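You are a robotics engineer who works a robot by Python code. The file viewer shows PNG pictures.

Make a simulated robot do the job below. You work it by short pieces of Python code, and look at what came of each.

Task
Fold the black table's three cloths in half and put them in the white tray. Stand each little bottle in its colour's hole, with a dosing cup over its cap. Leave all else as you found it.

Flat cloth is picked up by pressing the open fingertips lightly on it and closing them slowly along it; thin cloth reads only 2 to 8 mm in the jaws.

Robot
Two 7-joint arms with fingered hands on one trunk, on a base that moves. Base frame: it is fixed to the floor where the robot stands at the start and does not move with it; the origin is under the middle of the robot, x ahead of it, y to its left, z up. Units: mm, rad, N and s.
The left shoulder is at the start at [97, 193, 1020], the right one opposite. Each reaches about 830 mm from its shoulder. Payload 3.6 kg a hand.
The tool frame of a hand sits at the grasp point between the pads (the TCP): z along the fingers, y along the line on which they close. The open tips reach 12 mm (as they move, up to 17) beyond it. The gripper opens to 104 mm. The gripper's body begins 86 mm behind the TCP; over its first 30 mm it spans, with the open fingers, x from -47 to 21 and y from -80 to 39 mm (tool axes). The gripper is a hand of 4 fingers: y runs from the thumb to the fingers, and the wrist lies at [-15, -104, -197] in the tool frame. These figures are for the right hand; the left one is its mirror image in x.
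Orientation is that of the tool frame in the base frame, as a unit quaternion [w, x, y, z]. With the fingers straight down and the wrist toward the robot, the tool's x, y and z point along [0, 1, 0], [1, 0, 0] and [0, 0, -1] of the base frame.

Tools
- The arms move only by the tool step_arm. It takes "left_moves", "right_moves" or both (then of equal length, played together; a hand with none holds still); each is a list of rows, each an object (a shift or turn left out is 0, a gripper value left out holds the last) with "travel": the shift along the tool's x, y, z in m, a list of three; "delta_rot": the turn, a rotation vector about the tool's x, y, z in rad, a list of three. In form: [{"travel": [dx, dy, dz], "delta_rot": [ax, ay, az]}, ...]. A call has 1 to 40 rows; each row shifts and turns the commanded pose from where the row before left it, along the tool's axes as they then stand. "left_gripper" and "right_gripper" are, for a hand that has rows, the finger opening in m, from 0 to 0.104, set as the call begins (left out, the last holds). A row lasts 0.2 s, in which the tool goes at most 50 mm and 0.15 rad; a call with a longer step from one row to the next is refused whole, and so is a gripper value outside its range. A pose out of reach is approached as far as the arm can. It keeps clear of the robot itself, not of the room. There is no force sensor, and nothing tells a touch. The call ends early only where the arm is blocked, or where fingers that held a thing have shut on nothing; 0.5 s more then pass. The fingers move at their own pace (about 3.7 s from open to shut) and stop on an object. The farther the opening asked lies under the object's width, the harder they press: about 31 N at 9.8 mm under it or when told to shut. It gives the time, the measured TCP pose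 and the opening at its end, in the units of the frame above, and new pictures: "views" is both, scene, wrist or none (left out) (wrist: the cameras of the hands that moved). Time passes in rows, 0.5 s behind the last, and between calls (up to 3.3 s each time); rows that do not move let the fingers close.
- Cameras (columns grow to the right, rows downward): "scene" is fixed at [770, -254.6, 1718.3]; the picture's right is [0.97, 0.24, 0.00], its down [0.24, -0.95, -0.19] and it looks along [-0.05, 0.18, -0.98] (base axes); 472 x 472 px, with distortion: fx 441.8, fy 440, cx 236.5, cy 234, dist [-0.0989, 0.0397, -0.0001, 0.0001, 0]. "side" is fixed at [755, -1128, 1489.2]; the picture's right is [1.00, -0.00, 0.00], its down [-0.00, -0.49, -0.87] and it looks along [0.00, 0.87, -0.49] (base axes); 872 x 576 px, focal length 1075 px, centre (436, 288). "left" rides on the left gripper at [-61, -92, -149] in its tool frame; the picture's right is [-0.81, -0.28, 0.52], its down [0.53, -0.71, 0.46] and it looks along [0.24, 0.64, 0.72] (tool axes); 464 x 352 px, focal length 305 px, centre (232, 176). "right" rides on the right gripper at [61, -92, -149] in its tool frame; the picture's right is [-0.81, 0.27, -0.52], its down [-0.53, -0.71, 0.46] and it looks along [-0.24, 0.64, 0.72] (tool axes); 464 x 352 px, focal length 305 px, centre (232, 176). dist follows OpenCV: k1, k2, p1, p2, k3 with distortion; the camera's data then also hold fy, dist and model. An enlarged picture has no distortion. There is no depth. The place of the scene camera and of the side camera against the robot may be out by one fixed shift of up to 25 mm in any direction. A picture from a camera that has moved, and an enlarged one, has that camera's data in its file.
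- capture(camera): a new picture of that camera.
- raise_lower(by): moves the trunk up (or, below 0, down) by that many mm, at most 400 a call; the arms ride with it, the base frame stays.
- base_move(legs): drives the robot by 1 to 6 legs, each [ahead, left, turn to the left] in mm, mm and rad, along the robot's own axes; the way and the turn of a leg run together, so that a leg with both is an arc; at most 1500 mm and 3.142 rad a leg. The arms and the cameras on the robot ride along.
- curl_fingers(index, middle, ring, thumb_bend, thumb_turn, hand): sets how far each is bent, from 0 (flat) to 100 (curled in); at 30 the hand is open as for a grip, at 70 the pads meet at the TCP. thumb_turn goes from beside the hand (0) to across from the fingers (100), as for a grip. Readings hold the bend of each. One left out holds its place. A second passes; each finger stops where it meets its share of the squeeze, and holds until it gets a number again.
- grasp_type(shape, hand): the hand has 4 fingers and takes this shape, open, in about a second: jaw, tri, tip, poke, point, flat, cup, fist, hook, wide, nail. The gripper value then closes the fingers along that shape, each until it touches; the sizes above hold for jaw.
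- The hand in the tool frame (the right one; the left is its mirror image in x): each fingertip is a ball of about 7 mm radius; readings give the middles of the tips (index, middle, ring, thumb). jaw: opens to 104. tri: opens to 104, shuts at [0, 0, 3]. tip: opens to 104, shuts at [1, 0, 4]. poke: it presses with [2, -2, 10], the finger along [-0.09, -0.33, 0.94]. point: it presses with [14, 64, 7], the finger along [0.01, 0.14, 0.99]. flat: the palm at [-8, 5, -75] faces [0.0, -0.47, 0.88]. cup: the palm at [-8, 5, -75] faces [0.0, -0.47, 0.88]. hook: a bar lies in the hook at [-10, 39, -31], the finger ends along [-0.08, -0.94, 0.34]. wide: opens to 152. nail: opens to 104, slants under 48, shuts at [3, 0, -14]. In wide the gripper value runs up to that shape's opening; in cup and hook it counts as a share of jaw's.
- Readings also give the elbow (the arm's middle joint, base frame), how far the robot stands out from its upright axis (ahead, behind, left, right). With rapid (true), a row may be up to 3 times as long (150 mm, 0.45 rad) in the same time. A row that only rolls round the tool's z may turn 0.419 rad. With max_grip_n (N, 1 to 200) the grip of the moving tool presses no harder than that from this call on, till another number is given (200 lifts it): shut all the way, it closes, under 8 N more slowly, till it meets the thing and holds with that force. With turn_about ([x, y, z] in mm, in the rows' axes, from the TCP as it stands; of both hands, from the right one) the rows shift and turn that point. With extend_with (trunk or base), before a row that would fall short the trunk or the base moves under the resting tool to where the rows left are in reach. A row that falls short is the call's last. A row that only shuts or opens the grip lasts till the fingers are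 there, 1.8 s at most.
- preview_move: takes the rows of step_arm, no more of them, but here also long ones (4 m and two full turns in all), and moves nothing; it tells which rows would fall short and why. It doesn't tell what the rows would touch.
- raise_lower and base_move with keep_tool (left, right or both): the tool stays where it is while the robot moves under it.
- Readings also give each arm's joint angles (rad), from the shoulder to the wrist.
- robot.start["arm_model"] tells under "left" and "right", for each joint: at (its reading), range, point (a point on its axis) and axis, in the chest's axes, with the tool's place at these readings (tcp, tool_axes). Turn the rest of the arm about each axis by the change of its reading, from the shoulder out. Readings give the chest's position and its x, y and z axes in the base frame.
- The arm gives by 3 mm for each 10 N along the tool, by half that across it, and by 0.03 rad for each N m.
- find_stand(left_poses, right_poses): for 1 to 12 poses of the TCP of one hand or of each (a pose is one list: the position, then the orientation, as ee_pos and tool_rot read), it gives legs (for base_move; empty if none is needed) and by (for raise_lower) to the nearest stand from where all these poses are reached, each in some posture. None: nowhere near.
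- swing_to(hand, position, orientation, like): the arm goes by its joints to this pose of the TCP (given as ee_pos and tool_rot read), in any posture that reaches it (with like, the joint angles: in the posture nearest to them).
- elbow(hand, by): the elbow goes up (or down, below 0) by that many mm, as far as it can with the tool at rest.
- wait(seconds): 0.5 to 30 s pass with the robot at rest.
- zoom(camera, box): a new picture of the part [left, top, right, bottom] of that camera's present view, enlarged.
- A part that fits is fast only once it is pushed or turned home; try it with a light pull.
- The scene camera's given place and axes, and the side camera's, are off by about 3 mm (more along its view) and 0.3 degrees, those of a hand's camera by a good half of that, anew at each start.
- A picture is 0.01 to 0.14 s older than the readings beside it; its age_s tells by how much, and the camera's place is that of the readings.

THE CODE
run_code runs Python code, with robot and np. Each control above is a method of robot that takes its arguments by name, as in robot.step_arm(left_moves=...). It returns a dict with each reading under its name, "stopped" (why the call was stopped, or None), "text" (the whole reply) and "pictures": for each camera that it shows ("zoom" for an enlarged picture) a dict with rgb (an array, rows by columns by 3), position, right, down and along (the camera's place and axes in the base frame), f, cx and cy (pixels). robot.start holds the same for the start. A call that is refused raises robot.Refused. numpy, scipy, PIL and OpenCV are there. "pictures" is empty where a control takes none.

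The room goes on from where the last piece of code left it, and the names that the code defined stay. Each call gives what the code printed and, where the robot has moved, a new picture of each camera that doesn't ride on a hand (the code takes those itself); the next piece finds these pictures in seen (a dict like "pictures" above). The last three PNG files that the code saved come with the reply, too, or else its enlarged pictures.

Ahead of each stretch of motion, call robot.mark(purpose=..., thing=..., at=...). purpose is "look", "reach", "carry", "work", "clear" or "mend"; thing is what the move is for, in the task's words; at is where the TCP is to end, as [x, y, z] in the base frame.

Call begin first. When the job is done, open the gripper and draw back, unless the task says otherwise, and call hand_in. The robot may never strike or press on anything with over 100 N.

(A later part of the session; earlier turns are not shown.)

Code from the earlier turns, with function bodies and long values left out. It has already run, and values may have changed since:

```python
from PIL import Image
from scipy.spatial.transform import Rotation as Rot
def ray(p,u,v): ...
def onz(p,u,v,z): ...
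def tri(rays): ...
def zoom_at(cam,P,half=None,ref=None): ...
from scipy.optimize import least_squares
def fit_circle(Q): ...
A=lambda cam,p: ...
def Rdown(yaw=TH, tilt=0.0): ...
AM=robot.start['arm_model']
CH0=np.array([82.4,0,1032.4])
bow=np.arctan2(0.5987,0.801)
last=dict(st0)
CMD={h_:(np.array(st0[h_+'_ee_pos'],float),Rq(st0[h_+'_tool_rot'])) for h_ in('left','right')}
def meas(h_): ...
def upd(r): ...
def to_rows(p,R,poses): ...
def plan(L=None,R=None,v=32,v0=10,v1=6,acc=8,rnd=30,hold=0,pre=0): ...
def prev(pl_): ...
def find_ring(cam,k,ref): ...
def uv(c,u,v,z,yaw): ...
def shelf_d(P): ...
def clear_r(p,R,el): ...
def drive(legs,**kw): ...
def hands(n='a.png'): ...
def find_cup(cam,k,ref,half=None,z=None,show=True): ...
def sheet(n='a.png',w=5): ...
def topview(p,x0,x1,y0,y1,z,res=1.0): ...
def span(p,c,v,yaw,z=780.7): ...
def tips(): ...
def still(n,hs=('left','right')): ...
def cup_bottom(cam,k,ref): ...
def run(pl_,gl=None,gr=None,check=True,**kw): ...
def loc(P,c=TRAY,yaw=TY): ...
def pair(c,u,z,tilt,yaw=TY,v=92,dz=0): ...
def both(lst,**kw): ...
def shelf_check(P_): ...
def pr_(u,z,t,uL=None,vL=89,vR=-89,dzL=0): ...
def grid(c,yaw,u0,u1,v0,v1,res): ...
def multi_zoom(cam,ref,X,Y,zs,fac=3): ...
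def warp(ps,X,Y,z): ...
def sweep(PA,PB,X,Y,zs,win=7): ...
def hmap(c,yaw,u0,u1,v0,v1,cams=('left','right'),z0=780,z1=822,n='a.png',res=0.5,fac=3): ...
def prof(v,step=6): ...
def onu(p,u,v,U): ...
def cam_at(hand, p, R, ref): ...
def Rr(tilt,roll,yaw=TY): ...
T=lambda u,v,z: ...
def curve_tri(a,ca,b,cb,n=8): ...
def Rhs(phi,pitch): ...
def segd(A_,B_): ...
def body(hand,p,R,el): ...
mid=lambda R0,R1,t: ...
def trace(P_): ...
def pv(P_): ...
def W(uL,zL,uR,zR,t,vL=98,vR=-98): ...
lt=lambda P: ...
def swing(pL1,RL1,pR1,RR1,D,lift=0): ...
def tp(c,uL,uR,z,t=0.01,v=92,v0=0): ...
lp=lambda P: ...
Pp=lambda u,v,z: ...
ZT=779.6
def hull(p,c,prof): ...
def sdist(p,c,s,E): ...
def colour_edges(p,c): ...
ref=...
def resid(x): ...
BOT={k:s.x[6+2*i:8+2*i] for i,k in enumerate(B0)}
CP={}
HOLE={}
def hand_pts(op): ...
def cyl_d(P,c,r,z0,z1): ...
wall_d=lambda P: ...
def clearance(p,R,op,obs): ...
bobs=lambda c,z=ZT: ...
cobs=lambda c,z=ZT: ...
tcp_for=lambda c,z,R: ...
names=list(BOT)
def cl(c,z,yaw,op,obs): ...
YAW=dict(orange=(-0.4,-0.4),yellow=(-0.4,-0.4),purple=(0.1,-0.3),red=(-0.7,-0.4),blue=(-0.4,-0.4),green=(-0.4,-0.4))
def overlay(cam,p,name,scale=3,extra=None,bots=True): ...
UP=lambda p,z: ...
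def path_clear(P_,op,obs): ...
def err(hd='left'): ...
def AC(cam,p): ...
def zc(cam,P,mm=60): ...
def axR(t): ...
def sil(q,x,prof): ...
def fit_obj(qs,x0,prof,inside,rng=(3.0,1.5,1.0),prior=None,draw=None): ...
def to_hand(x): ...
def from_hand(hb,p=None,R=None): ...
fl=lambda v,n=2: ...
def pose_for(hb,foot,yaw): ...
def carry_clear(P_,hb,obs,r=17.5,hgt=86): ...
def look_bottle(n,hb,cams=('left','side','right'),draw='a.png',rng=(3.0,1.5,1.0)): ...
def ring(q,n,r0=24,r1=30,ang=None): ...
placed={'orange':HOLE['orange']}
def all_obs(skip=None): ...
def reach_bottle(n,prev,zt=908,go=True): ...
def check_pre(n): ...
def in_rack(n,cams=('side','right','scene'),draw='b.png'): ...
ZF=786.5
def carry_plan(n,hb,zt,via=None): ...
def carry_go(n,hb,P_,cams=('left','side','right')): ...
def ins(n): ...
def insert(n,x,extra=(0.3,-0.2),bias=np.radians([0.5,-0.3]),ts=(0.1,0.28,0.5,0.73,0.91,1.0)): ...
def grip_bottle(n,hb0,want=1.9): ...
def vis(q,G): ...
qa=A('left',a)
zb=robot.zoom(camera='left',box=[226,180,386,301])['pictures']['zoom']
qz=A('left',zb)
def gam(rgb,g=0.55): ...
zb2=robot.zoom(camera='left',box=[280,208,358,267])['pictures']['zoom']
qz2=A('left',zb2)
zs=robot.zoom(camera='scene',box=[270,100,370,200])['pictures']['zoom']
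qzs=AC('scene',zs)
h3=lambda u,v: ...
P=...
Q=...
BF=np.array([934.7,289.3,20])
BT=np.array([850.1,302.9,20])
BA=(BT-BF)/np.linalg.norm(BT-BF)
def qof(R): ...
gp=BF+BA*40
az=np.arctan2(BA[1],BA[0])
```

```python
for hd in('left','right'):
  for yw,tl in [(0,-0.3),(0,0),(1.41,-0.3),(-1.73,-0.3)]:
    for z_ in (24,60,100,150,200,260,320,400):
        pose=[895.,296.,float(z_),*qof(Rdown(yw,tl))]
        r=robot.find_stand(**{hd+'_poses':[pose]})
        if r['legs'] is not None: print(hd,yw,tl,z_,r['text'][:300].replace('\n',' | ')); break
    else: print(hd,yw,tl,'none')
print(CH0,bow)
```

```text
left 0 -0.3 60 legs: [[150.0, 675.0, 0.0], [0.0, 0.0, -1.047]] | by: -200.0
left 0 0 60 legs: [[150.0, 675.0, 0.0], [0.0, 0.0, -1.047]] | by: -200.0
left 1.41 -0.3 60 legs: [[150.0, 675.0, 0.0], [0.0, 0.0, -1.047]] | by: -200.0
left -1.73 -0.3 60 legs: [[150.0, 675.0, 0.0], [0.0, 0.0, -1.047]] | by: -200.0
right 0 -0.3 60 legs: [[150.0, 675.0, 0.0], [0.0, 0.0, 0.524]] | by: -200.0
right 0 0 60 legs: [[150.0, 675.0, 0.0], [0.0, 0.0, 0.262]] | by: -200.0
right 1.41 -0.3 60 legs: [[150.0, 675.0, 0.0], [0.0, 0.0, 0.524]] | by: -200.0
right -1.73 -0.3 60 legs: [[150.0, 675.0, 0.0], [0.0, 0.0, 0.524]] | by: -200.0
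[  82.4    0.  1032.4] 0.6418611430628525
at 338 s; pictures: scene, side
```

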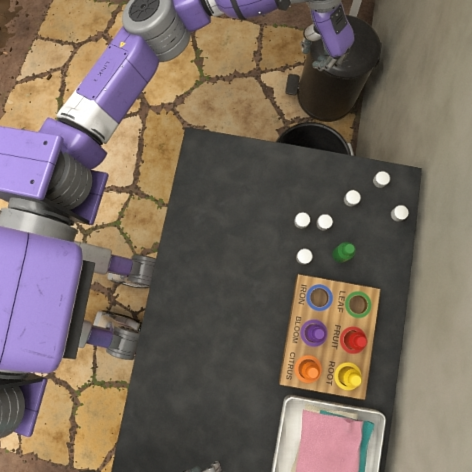

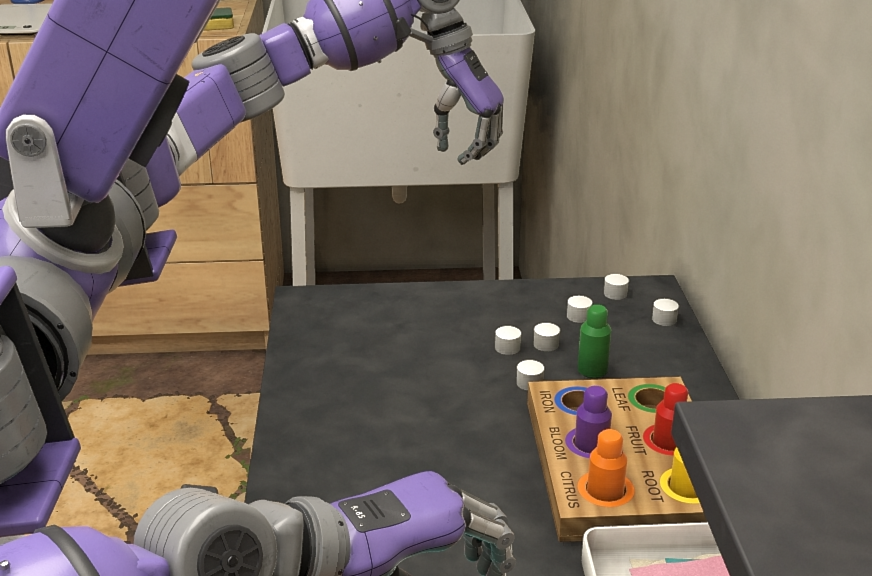

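```python
for hd in('right',):
  for yw,tl in [(0,-0.3),(1.41,-0.45),(-1.73,-0.3)]:
    for z_ in (26,30,34,38,42,46,50,55):
        pose=[895.,296.,float(z_),*qof(Rdown(yw,tl))]
        r=robot.find_stand(**{hd+'_poses':[pose]})
        if r['legs'] is not None: print(hd,yw,tl,z_,r['text'][:300].replace('\n',' | ')); break
    else: print(hd,yw,tl,'none')
# previews to low poses next to the robot
for p,R in [([450,-650,20],Rdown(0,-0.3)),([480,-650,60],Rdown(0,-0.3)),([450,-650,200],Rdown(0,-0.3))]:
    print(p,robot.preview_move(right_moves=to_rows(*CMD['right'],[(np.array(p,float),R)]))['text'][:700])
```

```text
right 0 -0.3 38 legs: [[150.0, 675.0, 0.0], [0.0, 0.0, 0.524]] | by: -200.0
right 1.41 -0.45 55 legs: [[150.0, 675.0, 0.0], [0.0, 0.0, 0.524]] | by: -200.0
right -1.73 -0.3 50 legs: [[150.0, 675.0, 0.0], [0.0, 0.0, 0.524]] | by: -200.0
[450, -650, 20] right hand would fall short: row 1 (row 1: joint 4 at its end (1 is at the shoulder); short by 923.0 mm and 0.908 rad; the last pose is in reach with the trunk moved by -200.0 mm; with extend_with the robot looks for a place from which the rows are in reach)
right fingertips at the last pose, as now bent (base frame): [[469.0, -643.0, 10.0], [469.0, -660.0, 10.0], [470.0, -676.0, 14.0], [428.0, -649.0, 23.0]]
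[480, -650, 60] right hand would fall short: row 1 (row 1: joint 4 at its end (1 is at the shoulder); short by 877.0 mm and 0.908 rad; the last pose is in reach with the trunk moved by -200.0 mm; with extend_with the robot looks for a place from which the rows are in reach)
right fingertips at the last pose, as now bent (base frame): [[499.0, -643.0, 50.0], [499.0, -660.0, 50.0], [500.0, -676.0, 54.0], [458.0, -649.0, 63.0]]
[450, -650, 200] right hand would fall short: row 1 (row 1: joint 4 at its end (1 is at the shoulder); short by 767.0 mm and 0.925 rad; the last pose is in reach with the trunk moved by -100.0 mm; with extend_with the robot looks for a place from which the rows are in reach)
right fingertips at the last pose, as now bent (base frame): [[469.0, -643.0, 190.0], [469.0, -660.0, 190.0], [470.0, -676.0, 194.0], [428.0, -649.0, 204.0]]
at 338 s; pictures: scene, side
```

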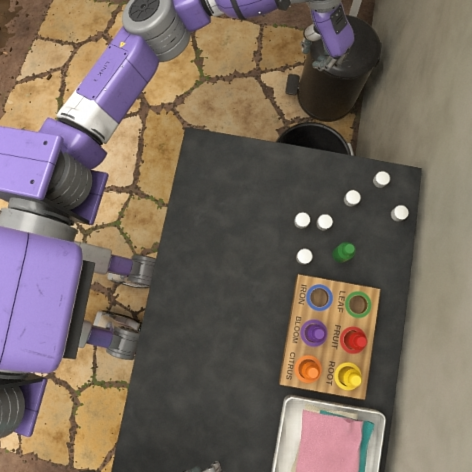

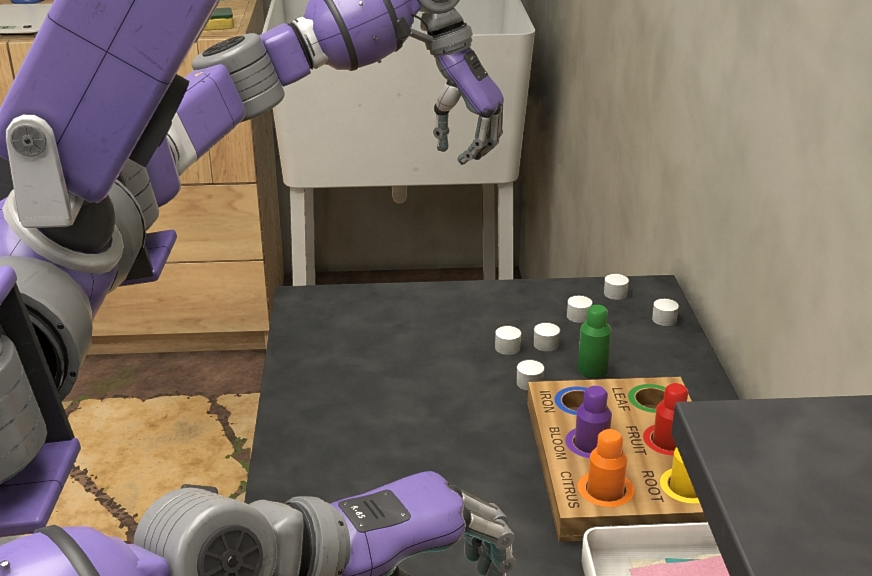

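```python
print(list(robot.start['pictures']))
s=robot.capture(camera='scene')['pictures']['scene']; d=robot.capture(camera='side')['pictures']['side']
Image.fromarray(np.hstack([np.array(Image.fromarray(robot.start['pictures']['scene']['rgb']).resize((944,944),Image.LANCZOS)),np.array(Image.fromarray(s['rgb']).resize((944,944),Image.LANCZOS))])).save('a.png')
Image.fromarray(robot.start['pictures']['side']['rgb']).resize((1744,1152),Image.LANCZOS).save('b.png')
import re
def need(p,R,hd='right'):
    t=robot.preview_move(**{hd+'_moves':to_rows(*CMD[hd],[(np.array(p,float),R)])})['text'].split('\n')[0]
    m=re.search(r'trunk moved by (-?[\d.]+) mm',t)
    if t.startswith('every') or 'another posture' in t: return 0
    return float(m.group(1)) if m and 'base' not in t else t[t.find('rad;')+5:][:110]
for dx in (100,200,300,400,500):
    print(dx,[need([328+dx,-295-dy,22],Rdown(0,-0.45)) for dy in (200,330)])
```

```text
['scene', 'right', 'left', 'side']
100 ['no clear posture reaches the last pose from here; with extend_with the robot looks for a place from which the ', -200.0]
200 ['no clear posture reaches the last pose from here; with extend_with the robot looks for a place from which the ', -200.0]
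300 [-200.0, -200.0]
400 ['no clear posture reaches the last pose from here; with extend_with the robot looks for a place from which the ', 'no clear posture reaches the last pose from here; with extend_with the robot looks for a place from which the ']
500 ['no clear posture reaches the last pose from here; with extend_with the robot looks for a place from which the ', 'no clear posture reaches the last pose from here; with extend_with the robot looks for a place from which the ']
at 338 s; pictures: scene, side, a.png, b.png
```

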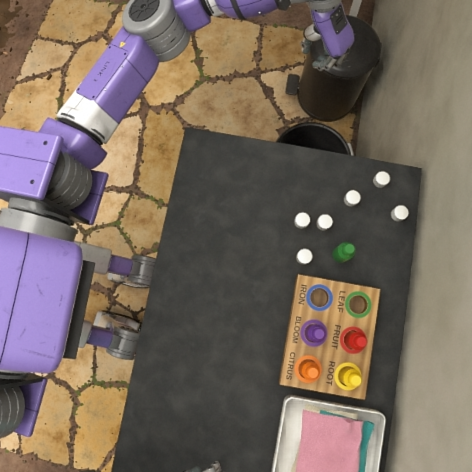

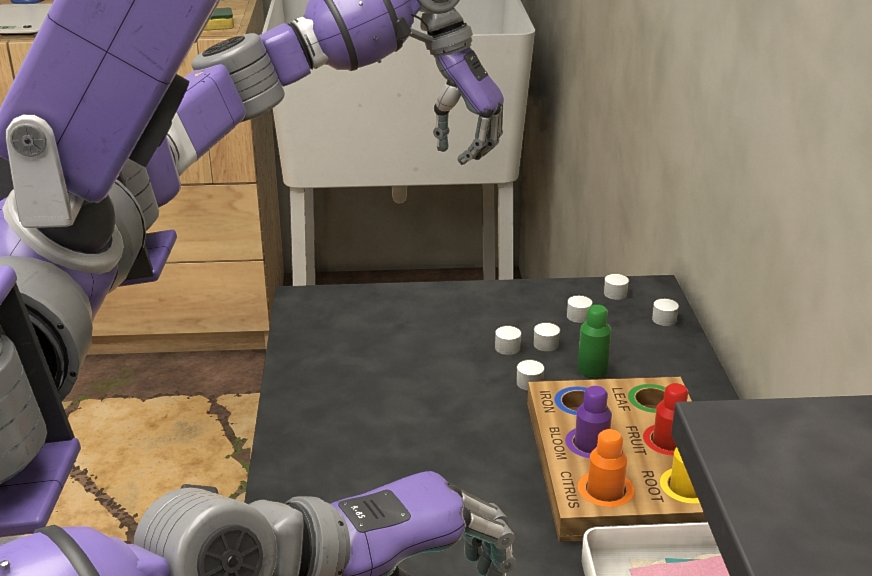

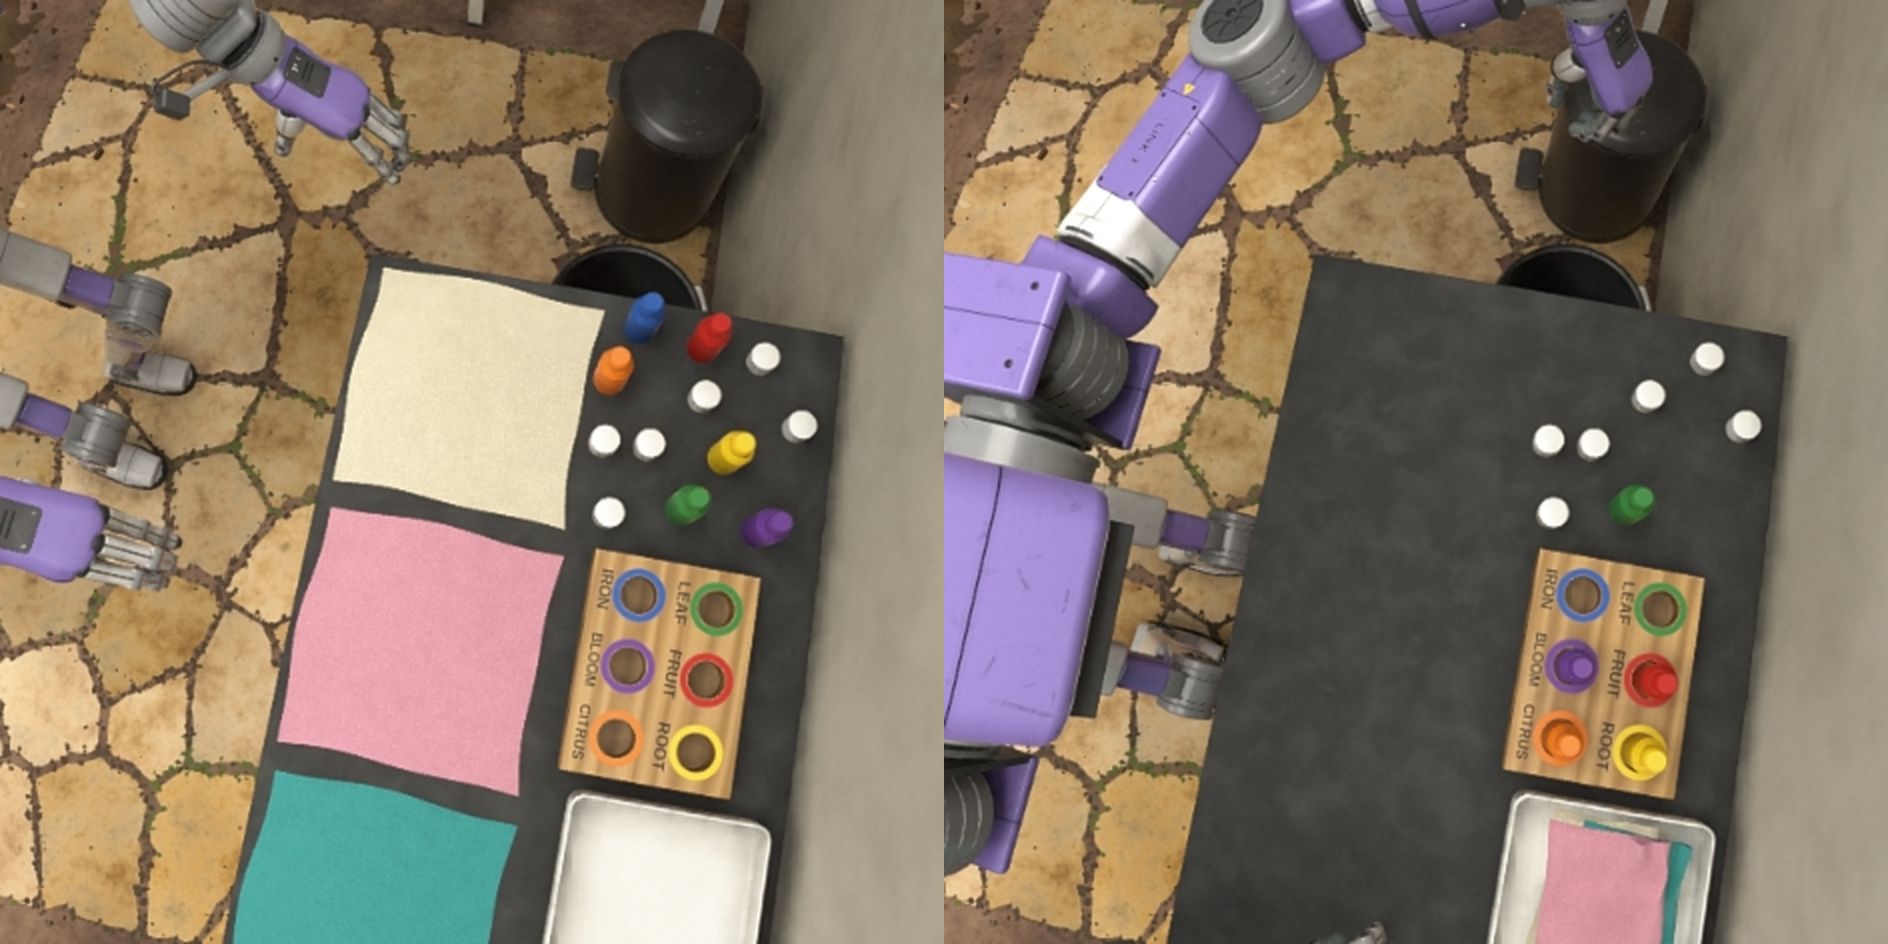

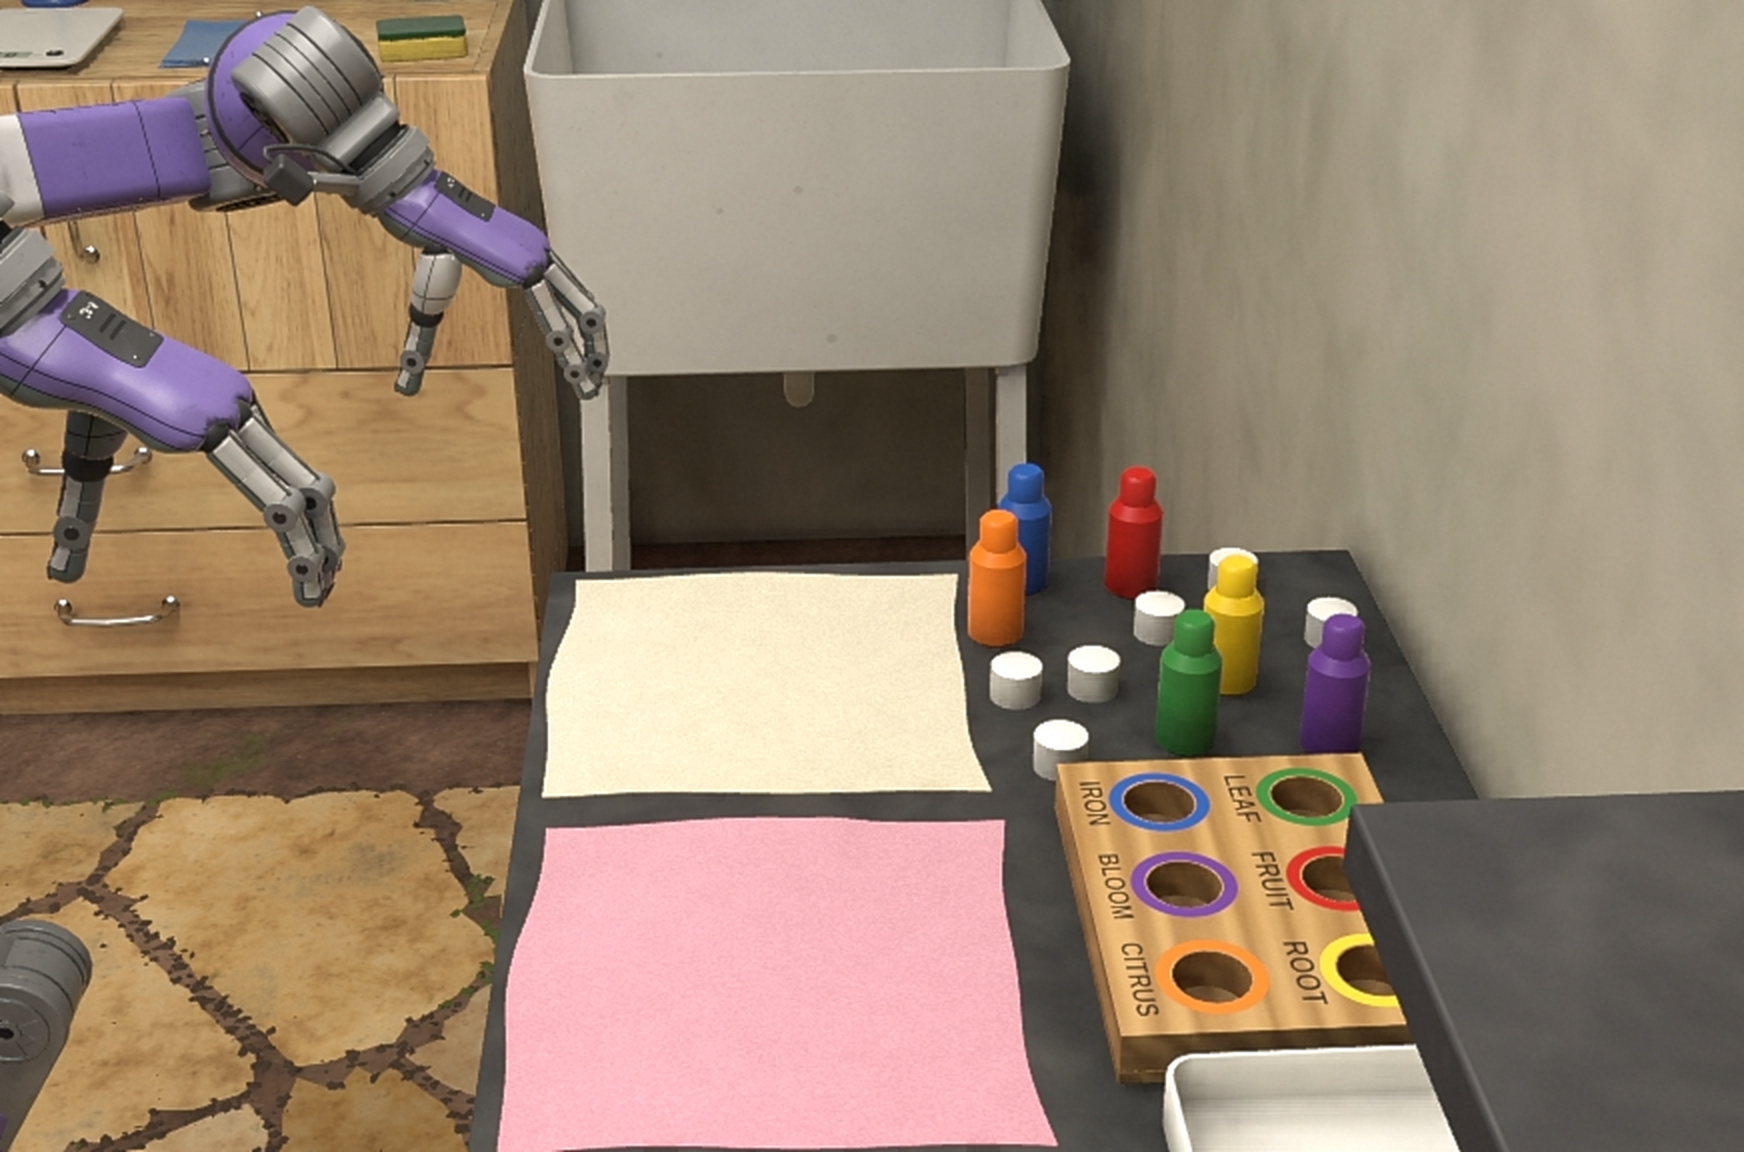

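```python
import time
t0=time.time()
Rv=Rdown(0,-0.45); WR=Rv@np.array([-15,-104,-197.]); B0=np.array([327.9,-294.8,0])
def okby(p,lim): 
    n=need(B0+p,Rv); return isinstance(n,(int,float)) and n>=lim
pts={-200:[],-100:[]}
for lim,dxy in [(-200,[(120,-340),(300,-340),(450,-340),(550,-200),(250,-560),(450,-500)]),(-100,[(100,-340),(300,-340),(450,-340),(520,-200),(250,-560),(450,-500)])]:
    for dx,dy in dxy:
        lo,hi=-140.,420.
        if not okby(np.array([dx,dy,hi]),lim): print('no',dx,dy); continue
        for _ in range(7):
            m=(lo+hi)/2
            if okby(np.array([dx,dy,m]),lim): hi=m
            else: lo=m
        pts[lim].append(np.array([dx,dy,(lo+hi)/2])+WR)
    Q=np.array(pts[lim]); print(lim,Q.round().tolist(),round(time.time()-t0))
    s_=least_squares(lambda x:np.linalg.norm(Q-x[:3],axis=1)-x[3],[150,-193,820,600],loss='soft_l1',f_scale=3); print(fl(s_.x,0),fl(s_.fun,0))
    s_=least_squares(lambda x:np.linalg.norm(Q-[x[0],-193,x[1]],axis=1)-x[2],[150,820,600],loss='soft_l1',f_scale=3); print(fl(s_.x,0),fl(s_.fun,0))
```

```text
-200 [[112.0, -355.0, 229.0], [292.0, -355.0, 242.0], [442.0, -355.0, 299.0], [542.0, -215.0, 343.0], [242.0, -575.0, 347.0], [442.0, -515.0, 382.0]] 18
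[162.0, -198.0, 803.0, 597.0] [0.0, -0.0, 0.0, -0.0, 0.0, -0.0]
[158.0, 813.0, 608.0] [-0.0, 0.0, 1.0, -1.0, 0.0, 0.0]
-100 [[92.0, -355.0, 378.0], [292.0, -355.0, 404.0], [442.0, -355.0, 479.0], [512.0, -215.0, 509.0], [242.0, -575.0, 518.0], [442.0, -515.0, 579.0]] 31
[126.0, -197.0, 914.0, 560.0] [0.0, -1.0, 1.0, -0.0, 0.0, -0.0]
[123.0, 922.0, 568.0] [-0.0, -0.0, 1.0, -1.0, 0.0, -0.0]
at 338 s; pictures: scene, side
```

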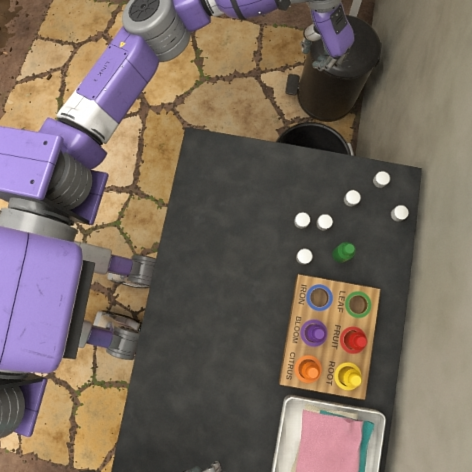

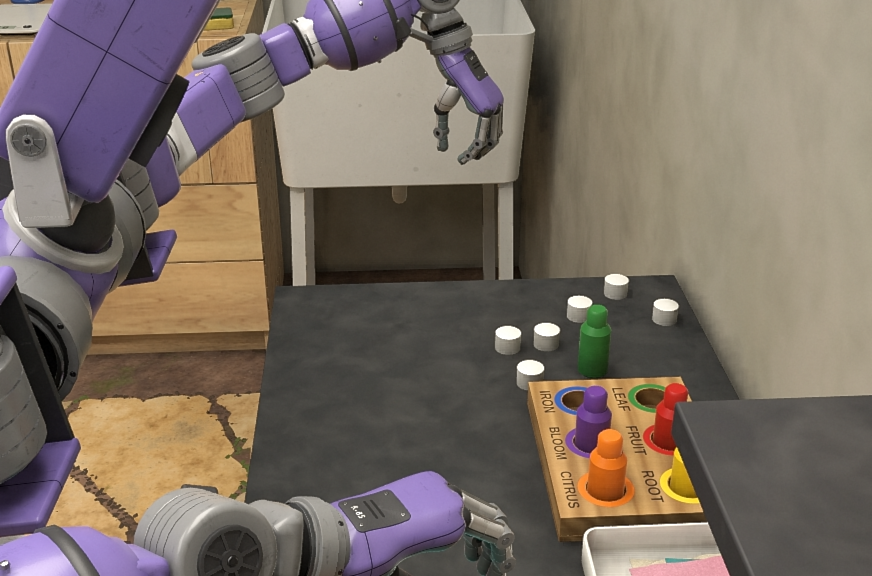

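```python
robot.mark(purpose='reach',thing='green little bottle',at=[951,-72,830])
r=upd(robot.grasp_type(shape='tri',hand='left'))
print(last['left_shape'],last['left_bend'],last['left_fingertips'],last['left_opening'],err())
z=zoom_at('side',meas('left')[0]+[0,0,40],half=100,ref=ref['side']); Image.fromarray(z['rgb']).save('a.png')
```

```text
tri [32.0, 32.0, 93.0, 32.0, 97.0] [[-9.0, 55.4, 4.2], [8.5, 57.0, 5.2], [25.2, -7.8, -52.2], [0.5, -58.4, 2.3]] 99.8 (array([ 0. , -0.3, -0.2]), array([-1.2,  3.1, -1.1]))
at 339 s; pictures: scene, side, a.png
```

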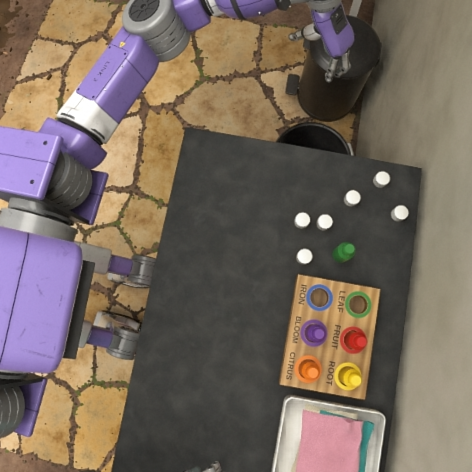

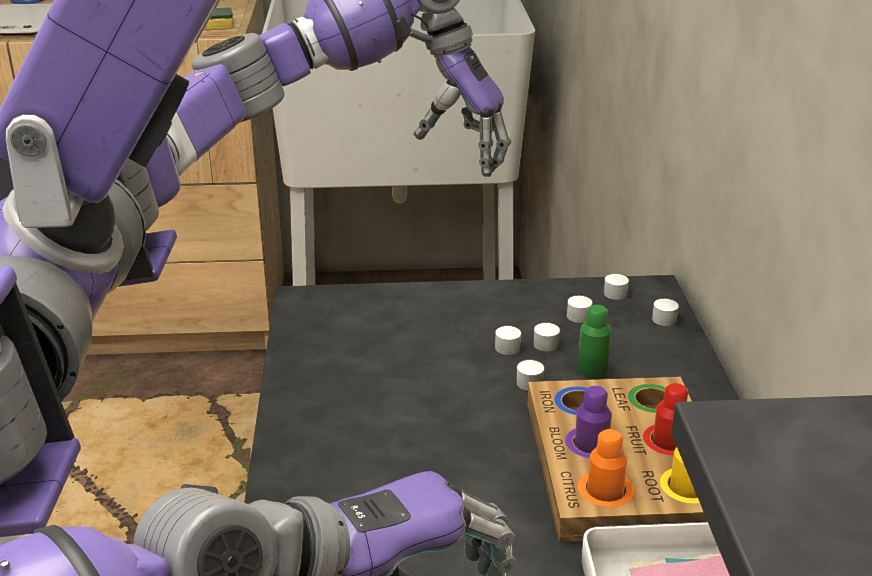

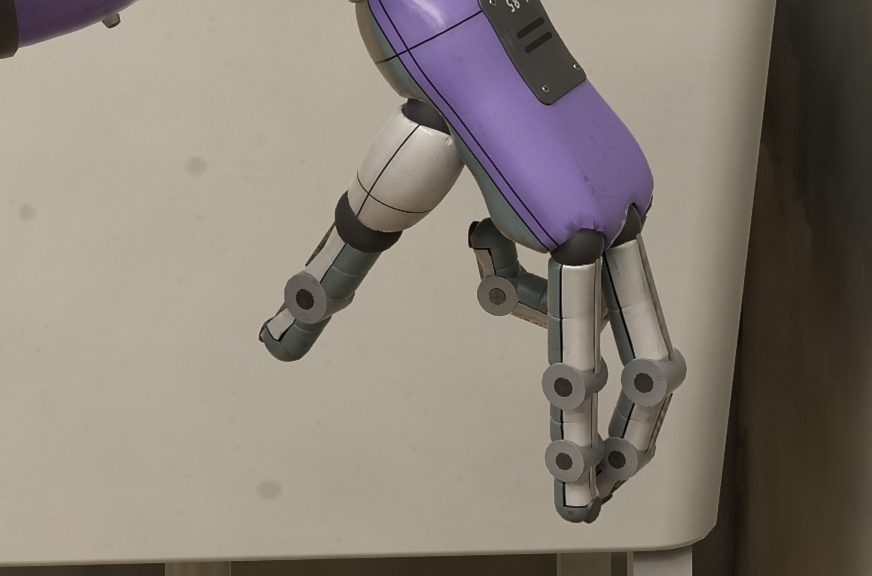

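```python
hand_pts_jaw=hand_pts
def hand_pts_tri(op):
    yt=op/2+7.5; ch=[[(-9,yt,4,7.5),(-9,yt+7,-10,9),(-9,yt+11,-32,10),(-8,35,-80,12)],[(8.5,yt,4,7.5),(9,yt+13,-8,9),(10,yt+22,-30,10),(12,35,-80,12)],[(25,-8,-52,7.5),(26,2,-38,9),(29,28,-38,10),(35,32,-80,12)],[(0,-yt,3,7.5),(0,-yt-8,-15,9),(0,-yt-10,-50,14),(0,-45,-90,20)],[(-61,-92,-149,28),(15,-104,-197,55)]]
    return np.vstack([np.linspace(c[i],c[i+1],5) for c in np.array(ch[:4]) for i in range(3)]+[np.array(ch[4])])
hand_pts=hand_pts_tri
OFF=np.array([0,0.6,0]); ZP=830.0; YAW['green']=(-0.4,-0.4); BOT['green']=BOT['green']+[-0.1,-0.5]
def all_obs(skip=None):
    o=sum([cobs(c) for k,c in CP.items() if k!=skip and k not in used],[])
    for n in names:
        if n==skip or n in lost: continue
        o+=bobs(HOLE[n],ZF+1) if n in placed else bobs(BOT[n],ZT+1)
        if n in capped: o+=cobs(HOLE[n],ZF+66)
    return o
lost={'blue'}; used=set(); capped=set()
R1=Rdown(-0.4,0); g=tcp_for(BOT['green'],ZP+0.4,R1)-[0.5,0.6,0]
P_=plan(L=[(UP(g,908),R1),(g,R1)],v=38,v0=10,v1=4,acc=6,rnd=24)
print(len(P_['left']),pv(P_),path_clear(P_,46,all_obs()))
r=run(P_,gl=47); print(err(),last['left_opening'],last['left_fingertips'])
x,hb=check_pre('green')
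```

```text
17 every row is in reach [213, 209, 198, 181, 162, 136, 113, 99, 93, 69, 41, 30, 26, 12, 8, 6, 5]
t 342.4 stopped None
  left [949.7 -73.1 830.4] err [-0.6 -0.3  0. ] rot [ 4.  5. -3.] open 47.0 el [619.0, 141.0, 1021.0]
(array([-0.6, -0.3,  0. ]), array([ 3.9,  5. , -3.1])) 47.0 [[-8.4, 29.8, 3.6], [8.3, 31.0, 3.8], [24.9, -7.0, -55.0], [0.1, -30.9, 3.1]]
vs table place [0.07, -0.12, 0.19] tilt [0.66, -0.35] [(33, 0.24), (58, 0.07), (31, 0.29)] in hand [1.13, 1.66, 50.6] [-0.011, -0.007, -1.0]
at 342 s; pictures: scene, side, a.png
```

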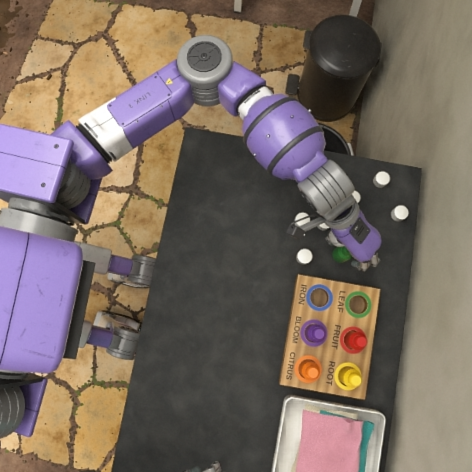

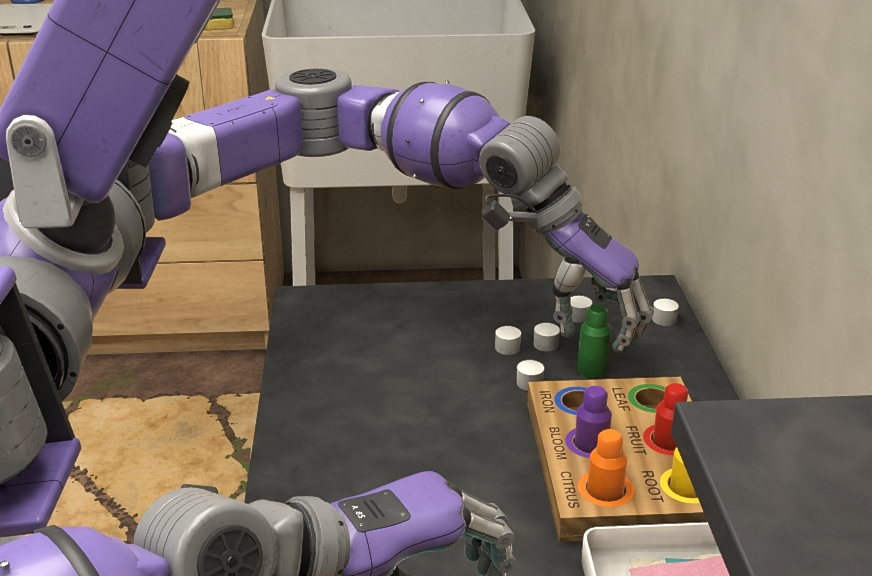

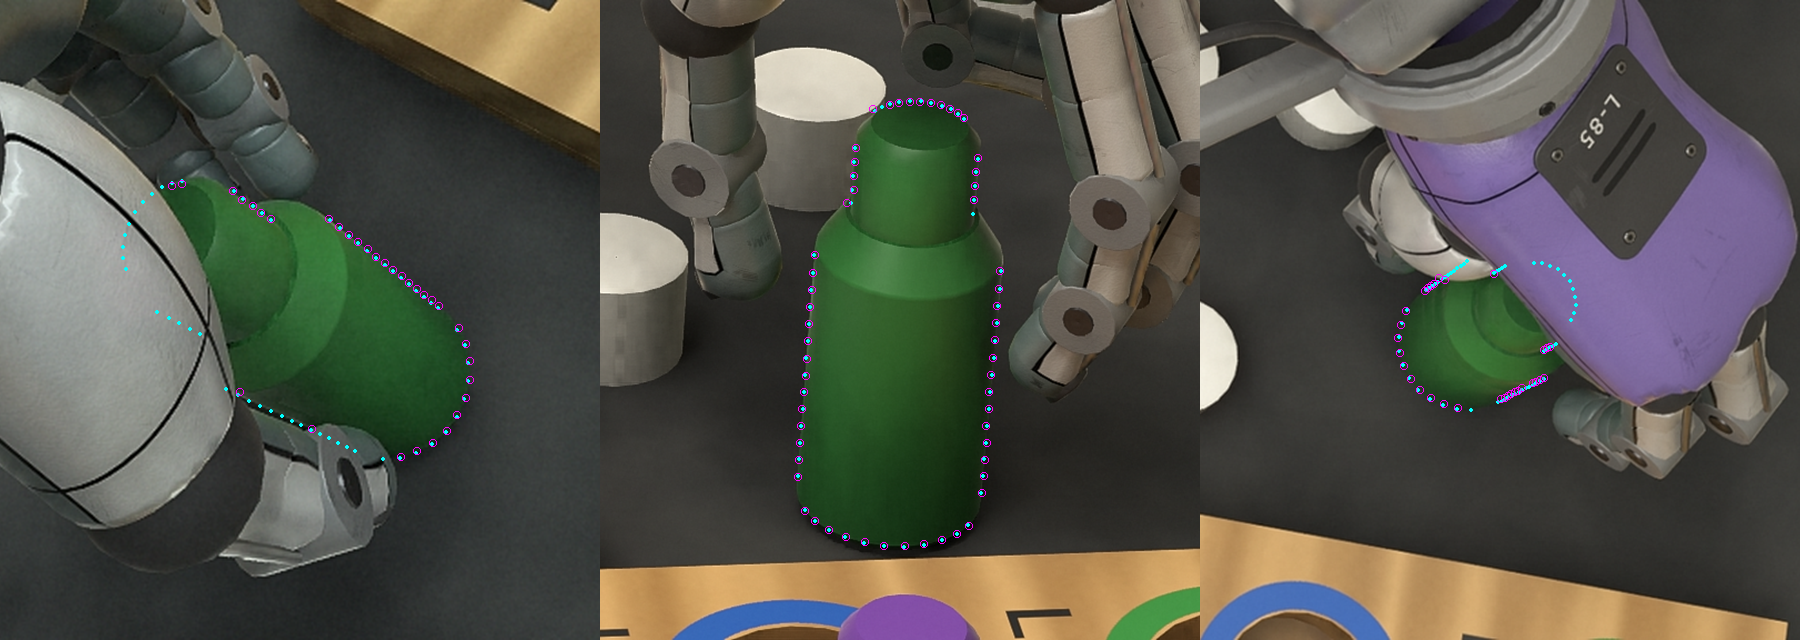

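```python
p,R=CMD['left']; p=p+R@np.array([0.7,0.7,0])
r=run({'left':[(p,R)]*4},gl=25,max_grip_n=12,quiet=True); print('gripped',last['left_opening'],last['left_fingertips'],last['left_bend'],err())
x,hb=check_pre('green')
```

```text
gripped 29.4 [[-9.8, 20.8, 4.5], [8.9, 20.4, 3.1], [25.2, -5.9, -64.2], [-0.8, -22.1, 2.8]] [59.0, 60.0, 100.0, 58.0, 100.0] (array([-0.3, -0.2, -0.1]), array([ 3.9,  5. , -3.1]))
vs table place [1.45, 0.4, 0.47] tilt [1.32, -1.37] [(31, 0.29), (51, 0.09), (27, 0.33)] in hand [1.22, 1.81, 50.22] [-0.029, -0.019, -0.999]
at 344 s; pictures: scene, side, a.png
```

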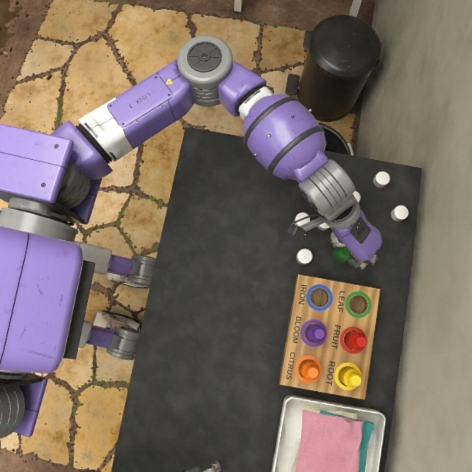

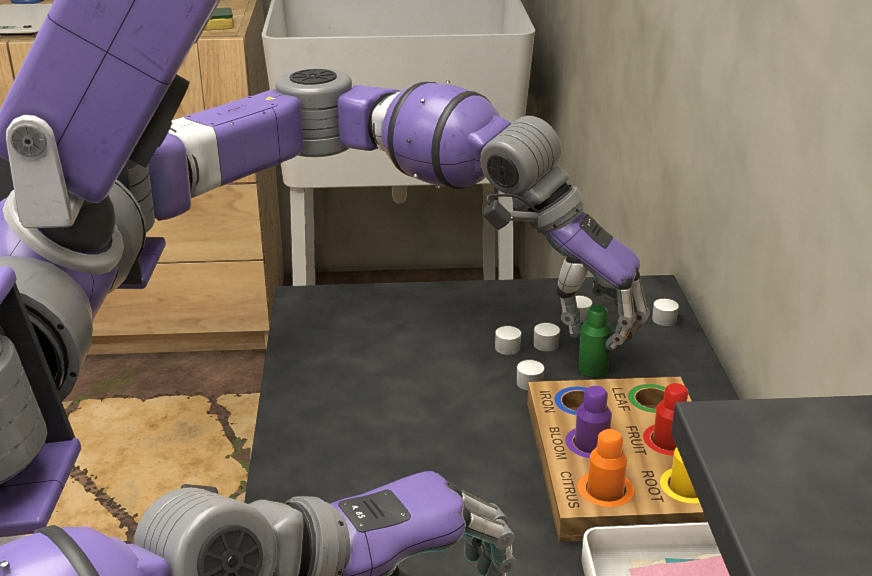

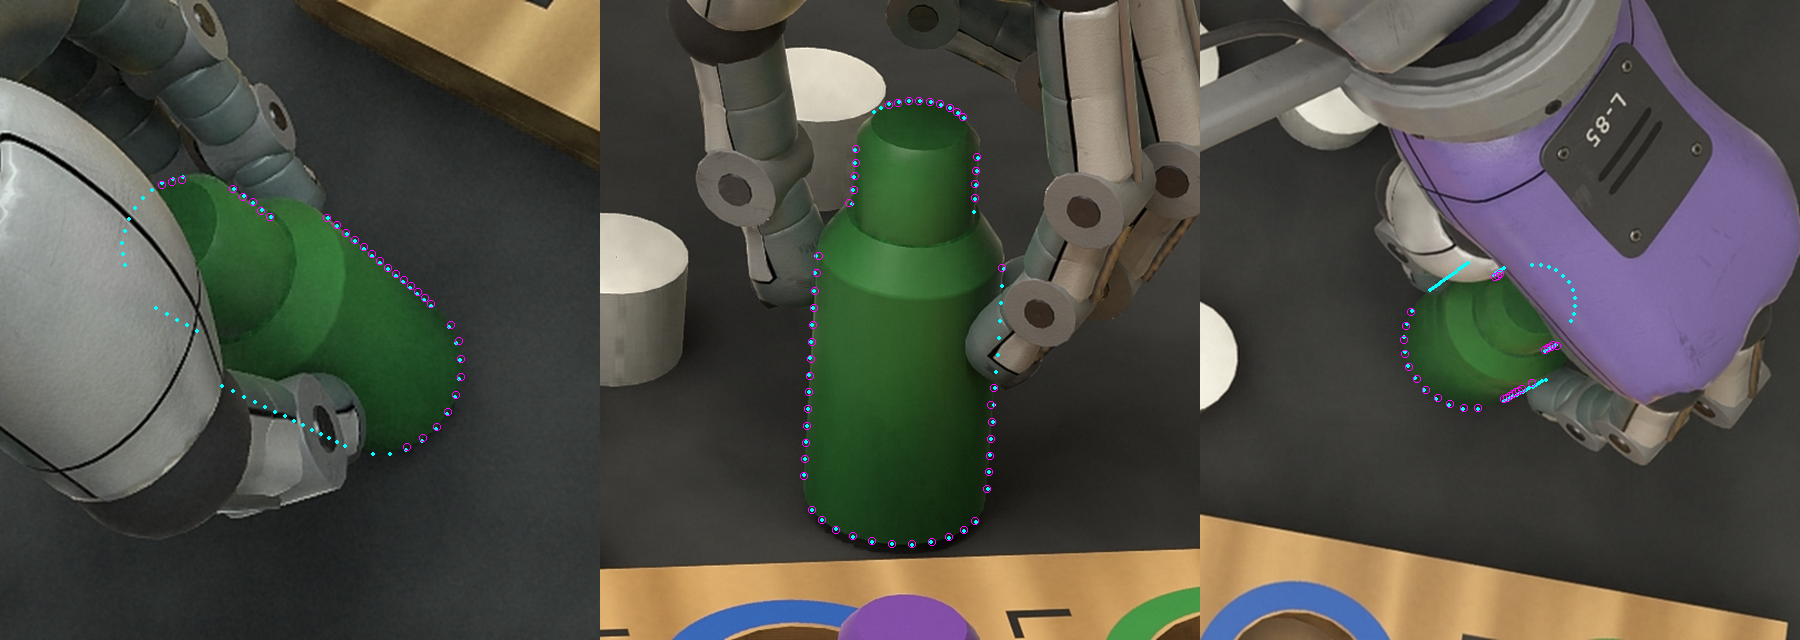

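```python
HB=hb; p,R=CMD['left']
robot.mark(purpose='carry',thing='green little bottle',at=[1002,-170,837])
r=run({'left':[(p+[0,0,dz],R) for dz in (2,5,9,13)]}); print(last['left_opening'],last['left_fingertips'])
x,qs=look_bottle('green',HB,cams=('left','side','right'))
```

```text
t 345.4 stopped None
  left [950.9 -72.5 843.7] err [-0.3 -0.1  0.3] rot [ 3.  2. -3.] open 29.4 el [620.0, 141.0, 1025.0]
29.4 [[-9.8, 20.8, 4.5], [8.9, 20.4, 3.1], [24.5, -4.6, -66.3], [-0.8, -22.1, 2.8]]
moved in hand [-0.3, -0.51, 0.28] tilt [0.85, -1.22] [(33, 0.07), (51, 0.11), (41, 0.21)] | off hole [-49.47, 97.11] foot z 793.8
at 345 s; pictures: scene, side, a.png
```

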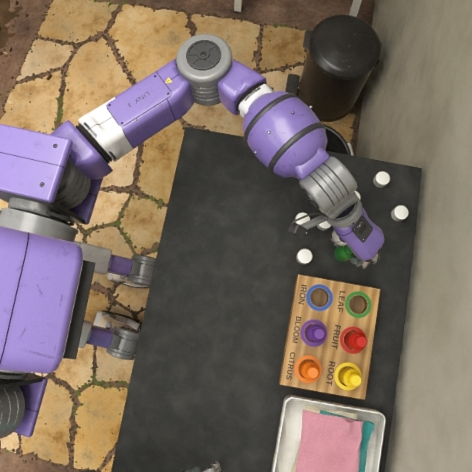

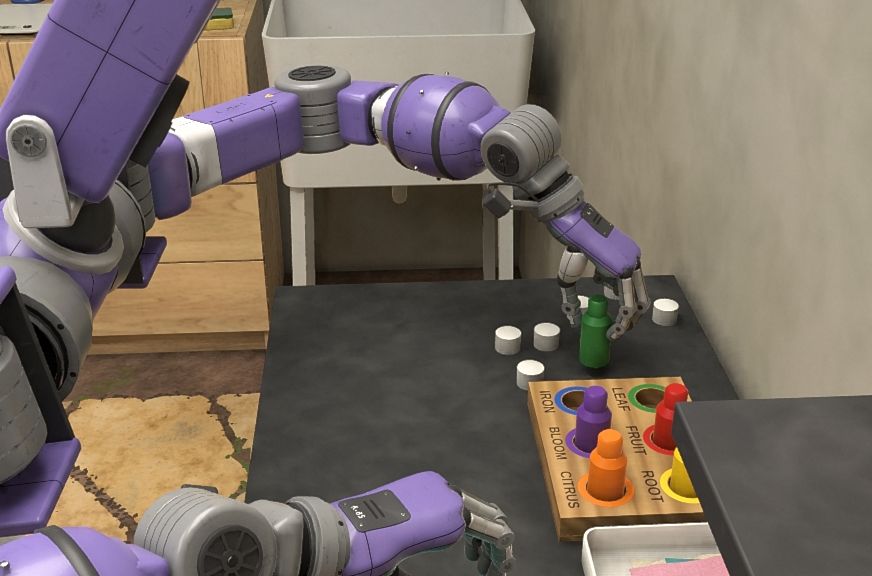

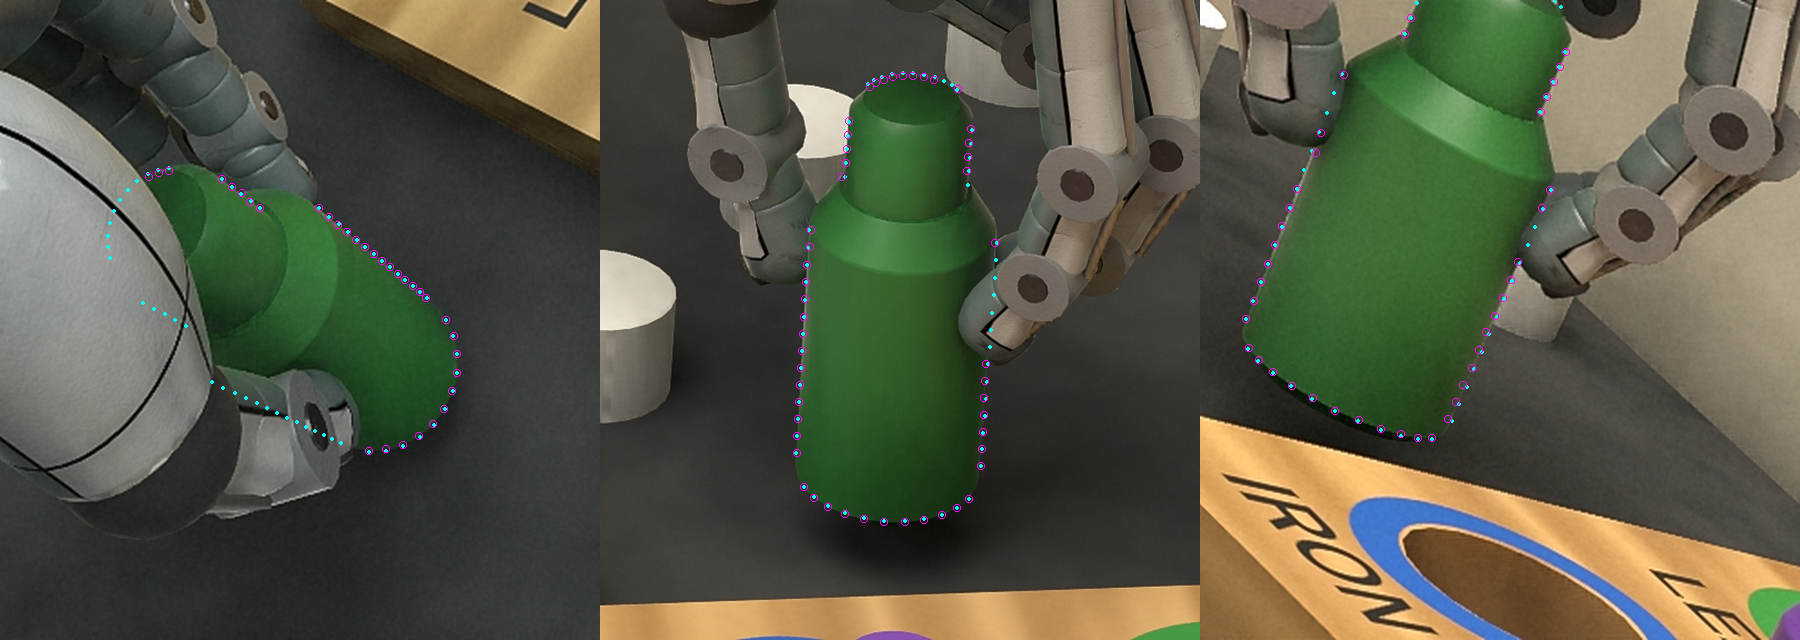

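```python
HB=to_hand(x); hbv=(HB[0],HB[1]+[0.008,0.002,0])
p1,R1=CMD['left']; p2,R2=pose_for(hbv,[*HOLE['green'],818.0],-0.4)
P_=plan(L=[(UP(p1,880),R1),(UP(p2,880),R2),(p2,R2)],v=24,v0=7,v1=5,acc=4,rnd=20)
o=all_obs('green'); print(len(P_['left']),pv(P_),carry_clear(P_,HB,o),path_clear(P_,31,o)); print([(p+R@HB[0]).round().tolist() for p,R in P_['left']])
x=carry_go('green',HB,P_)
```

```text
11 every row is in reach [44, 44, 46, 53, 58, 67, 67, 50, 39, 37, 37] [51, 57, 66, 76, 82, 78, 63, 48, 39, 36, 35]
[[953.0, -72.0, 800.0], [953.0, -72.0, 810.0], [954.0, -74.0, 822.0], [958.0, -83.0, 829.0], [967.0, -100.0, 830.0], [978.0, -121.0, 830.0], [988.0, -141.0, 830.0], [996.0, -157.0, 830.0], [1001.0, -168.0, 829.0], [1002.0, -170.0, 823.0], [1002.0, -170.0, 818.0]]
t 348.1 stopped None
  left [1000.2 -169.4  868.2] err [-1.  -0.2  0.2] rot [-1. -3. -3.] open 29.1 el [688.0, 66.0, 1038.0]
(array([-1. , -0.2,  0.2]), array([-0.6, -3. , -3.1])) [[-9.8, 20.8, 4.5], [8.9, 20.4, 3.1], [24.5, -4.6, -66.3], [-0.8, -22.1, 2.8]] 29.1
moved in hand [0.13, 0.29, -0.63] tilt [0.45, -0.75] [(23, 0.18), (43, 0.07), (39, 0.19)] | off hole [-0.71, 0.05] foot z 817.6
left ([0.35, -0.73], 27.0, 0.06)
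side ([-0.15, 0.26], 26.9, 0.72)
right ([1.05, 0.53], 27.1, 0.71)
at 348 s; pictures: scene, side, a.png
```

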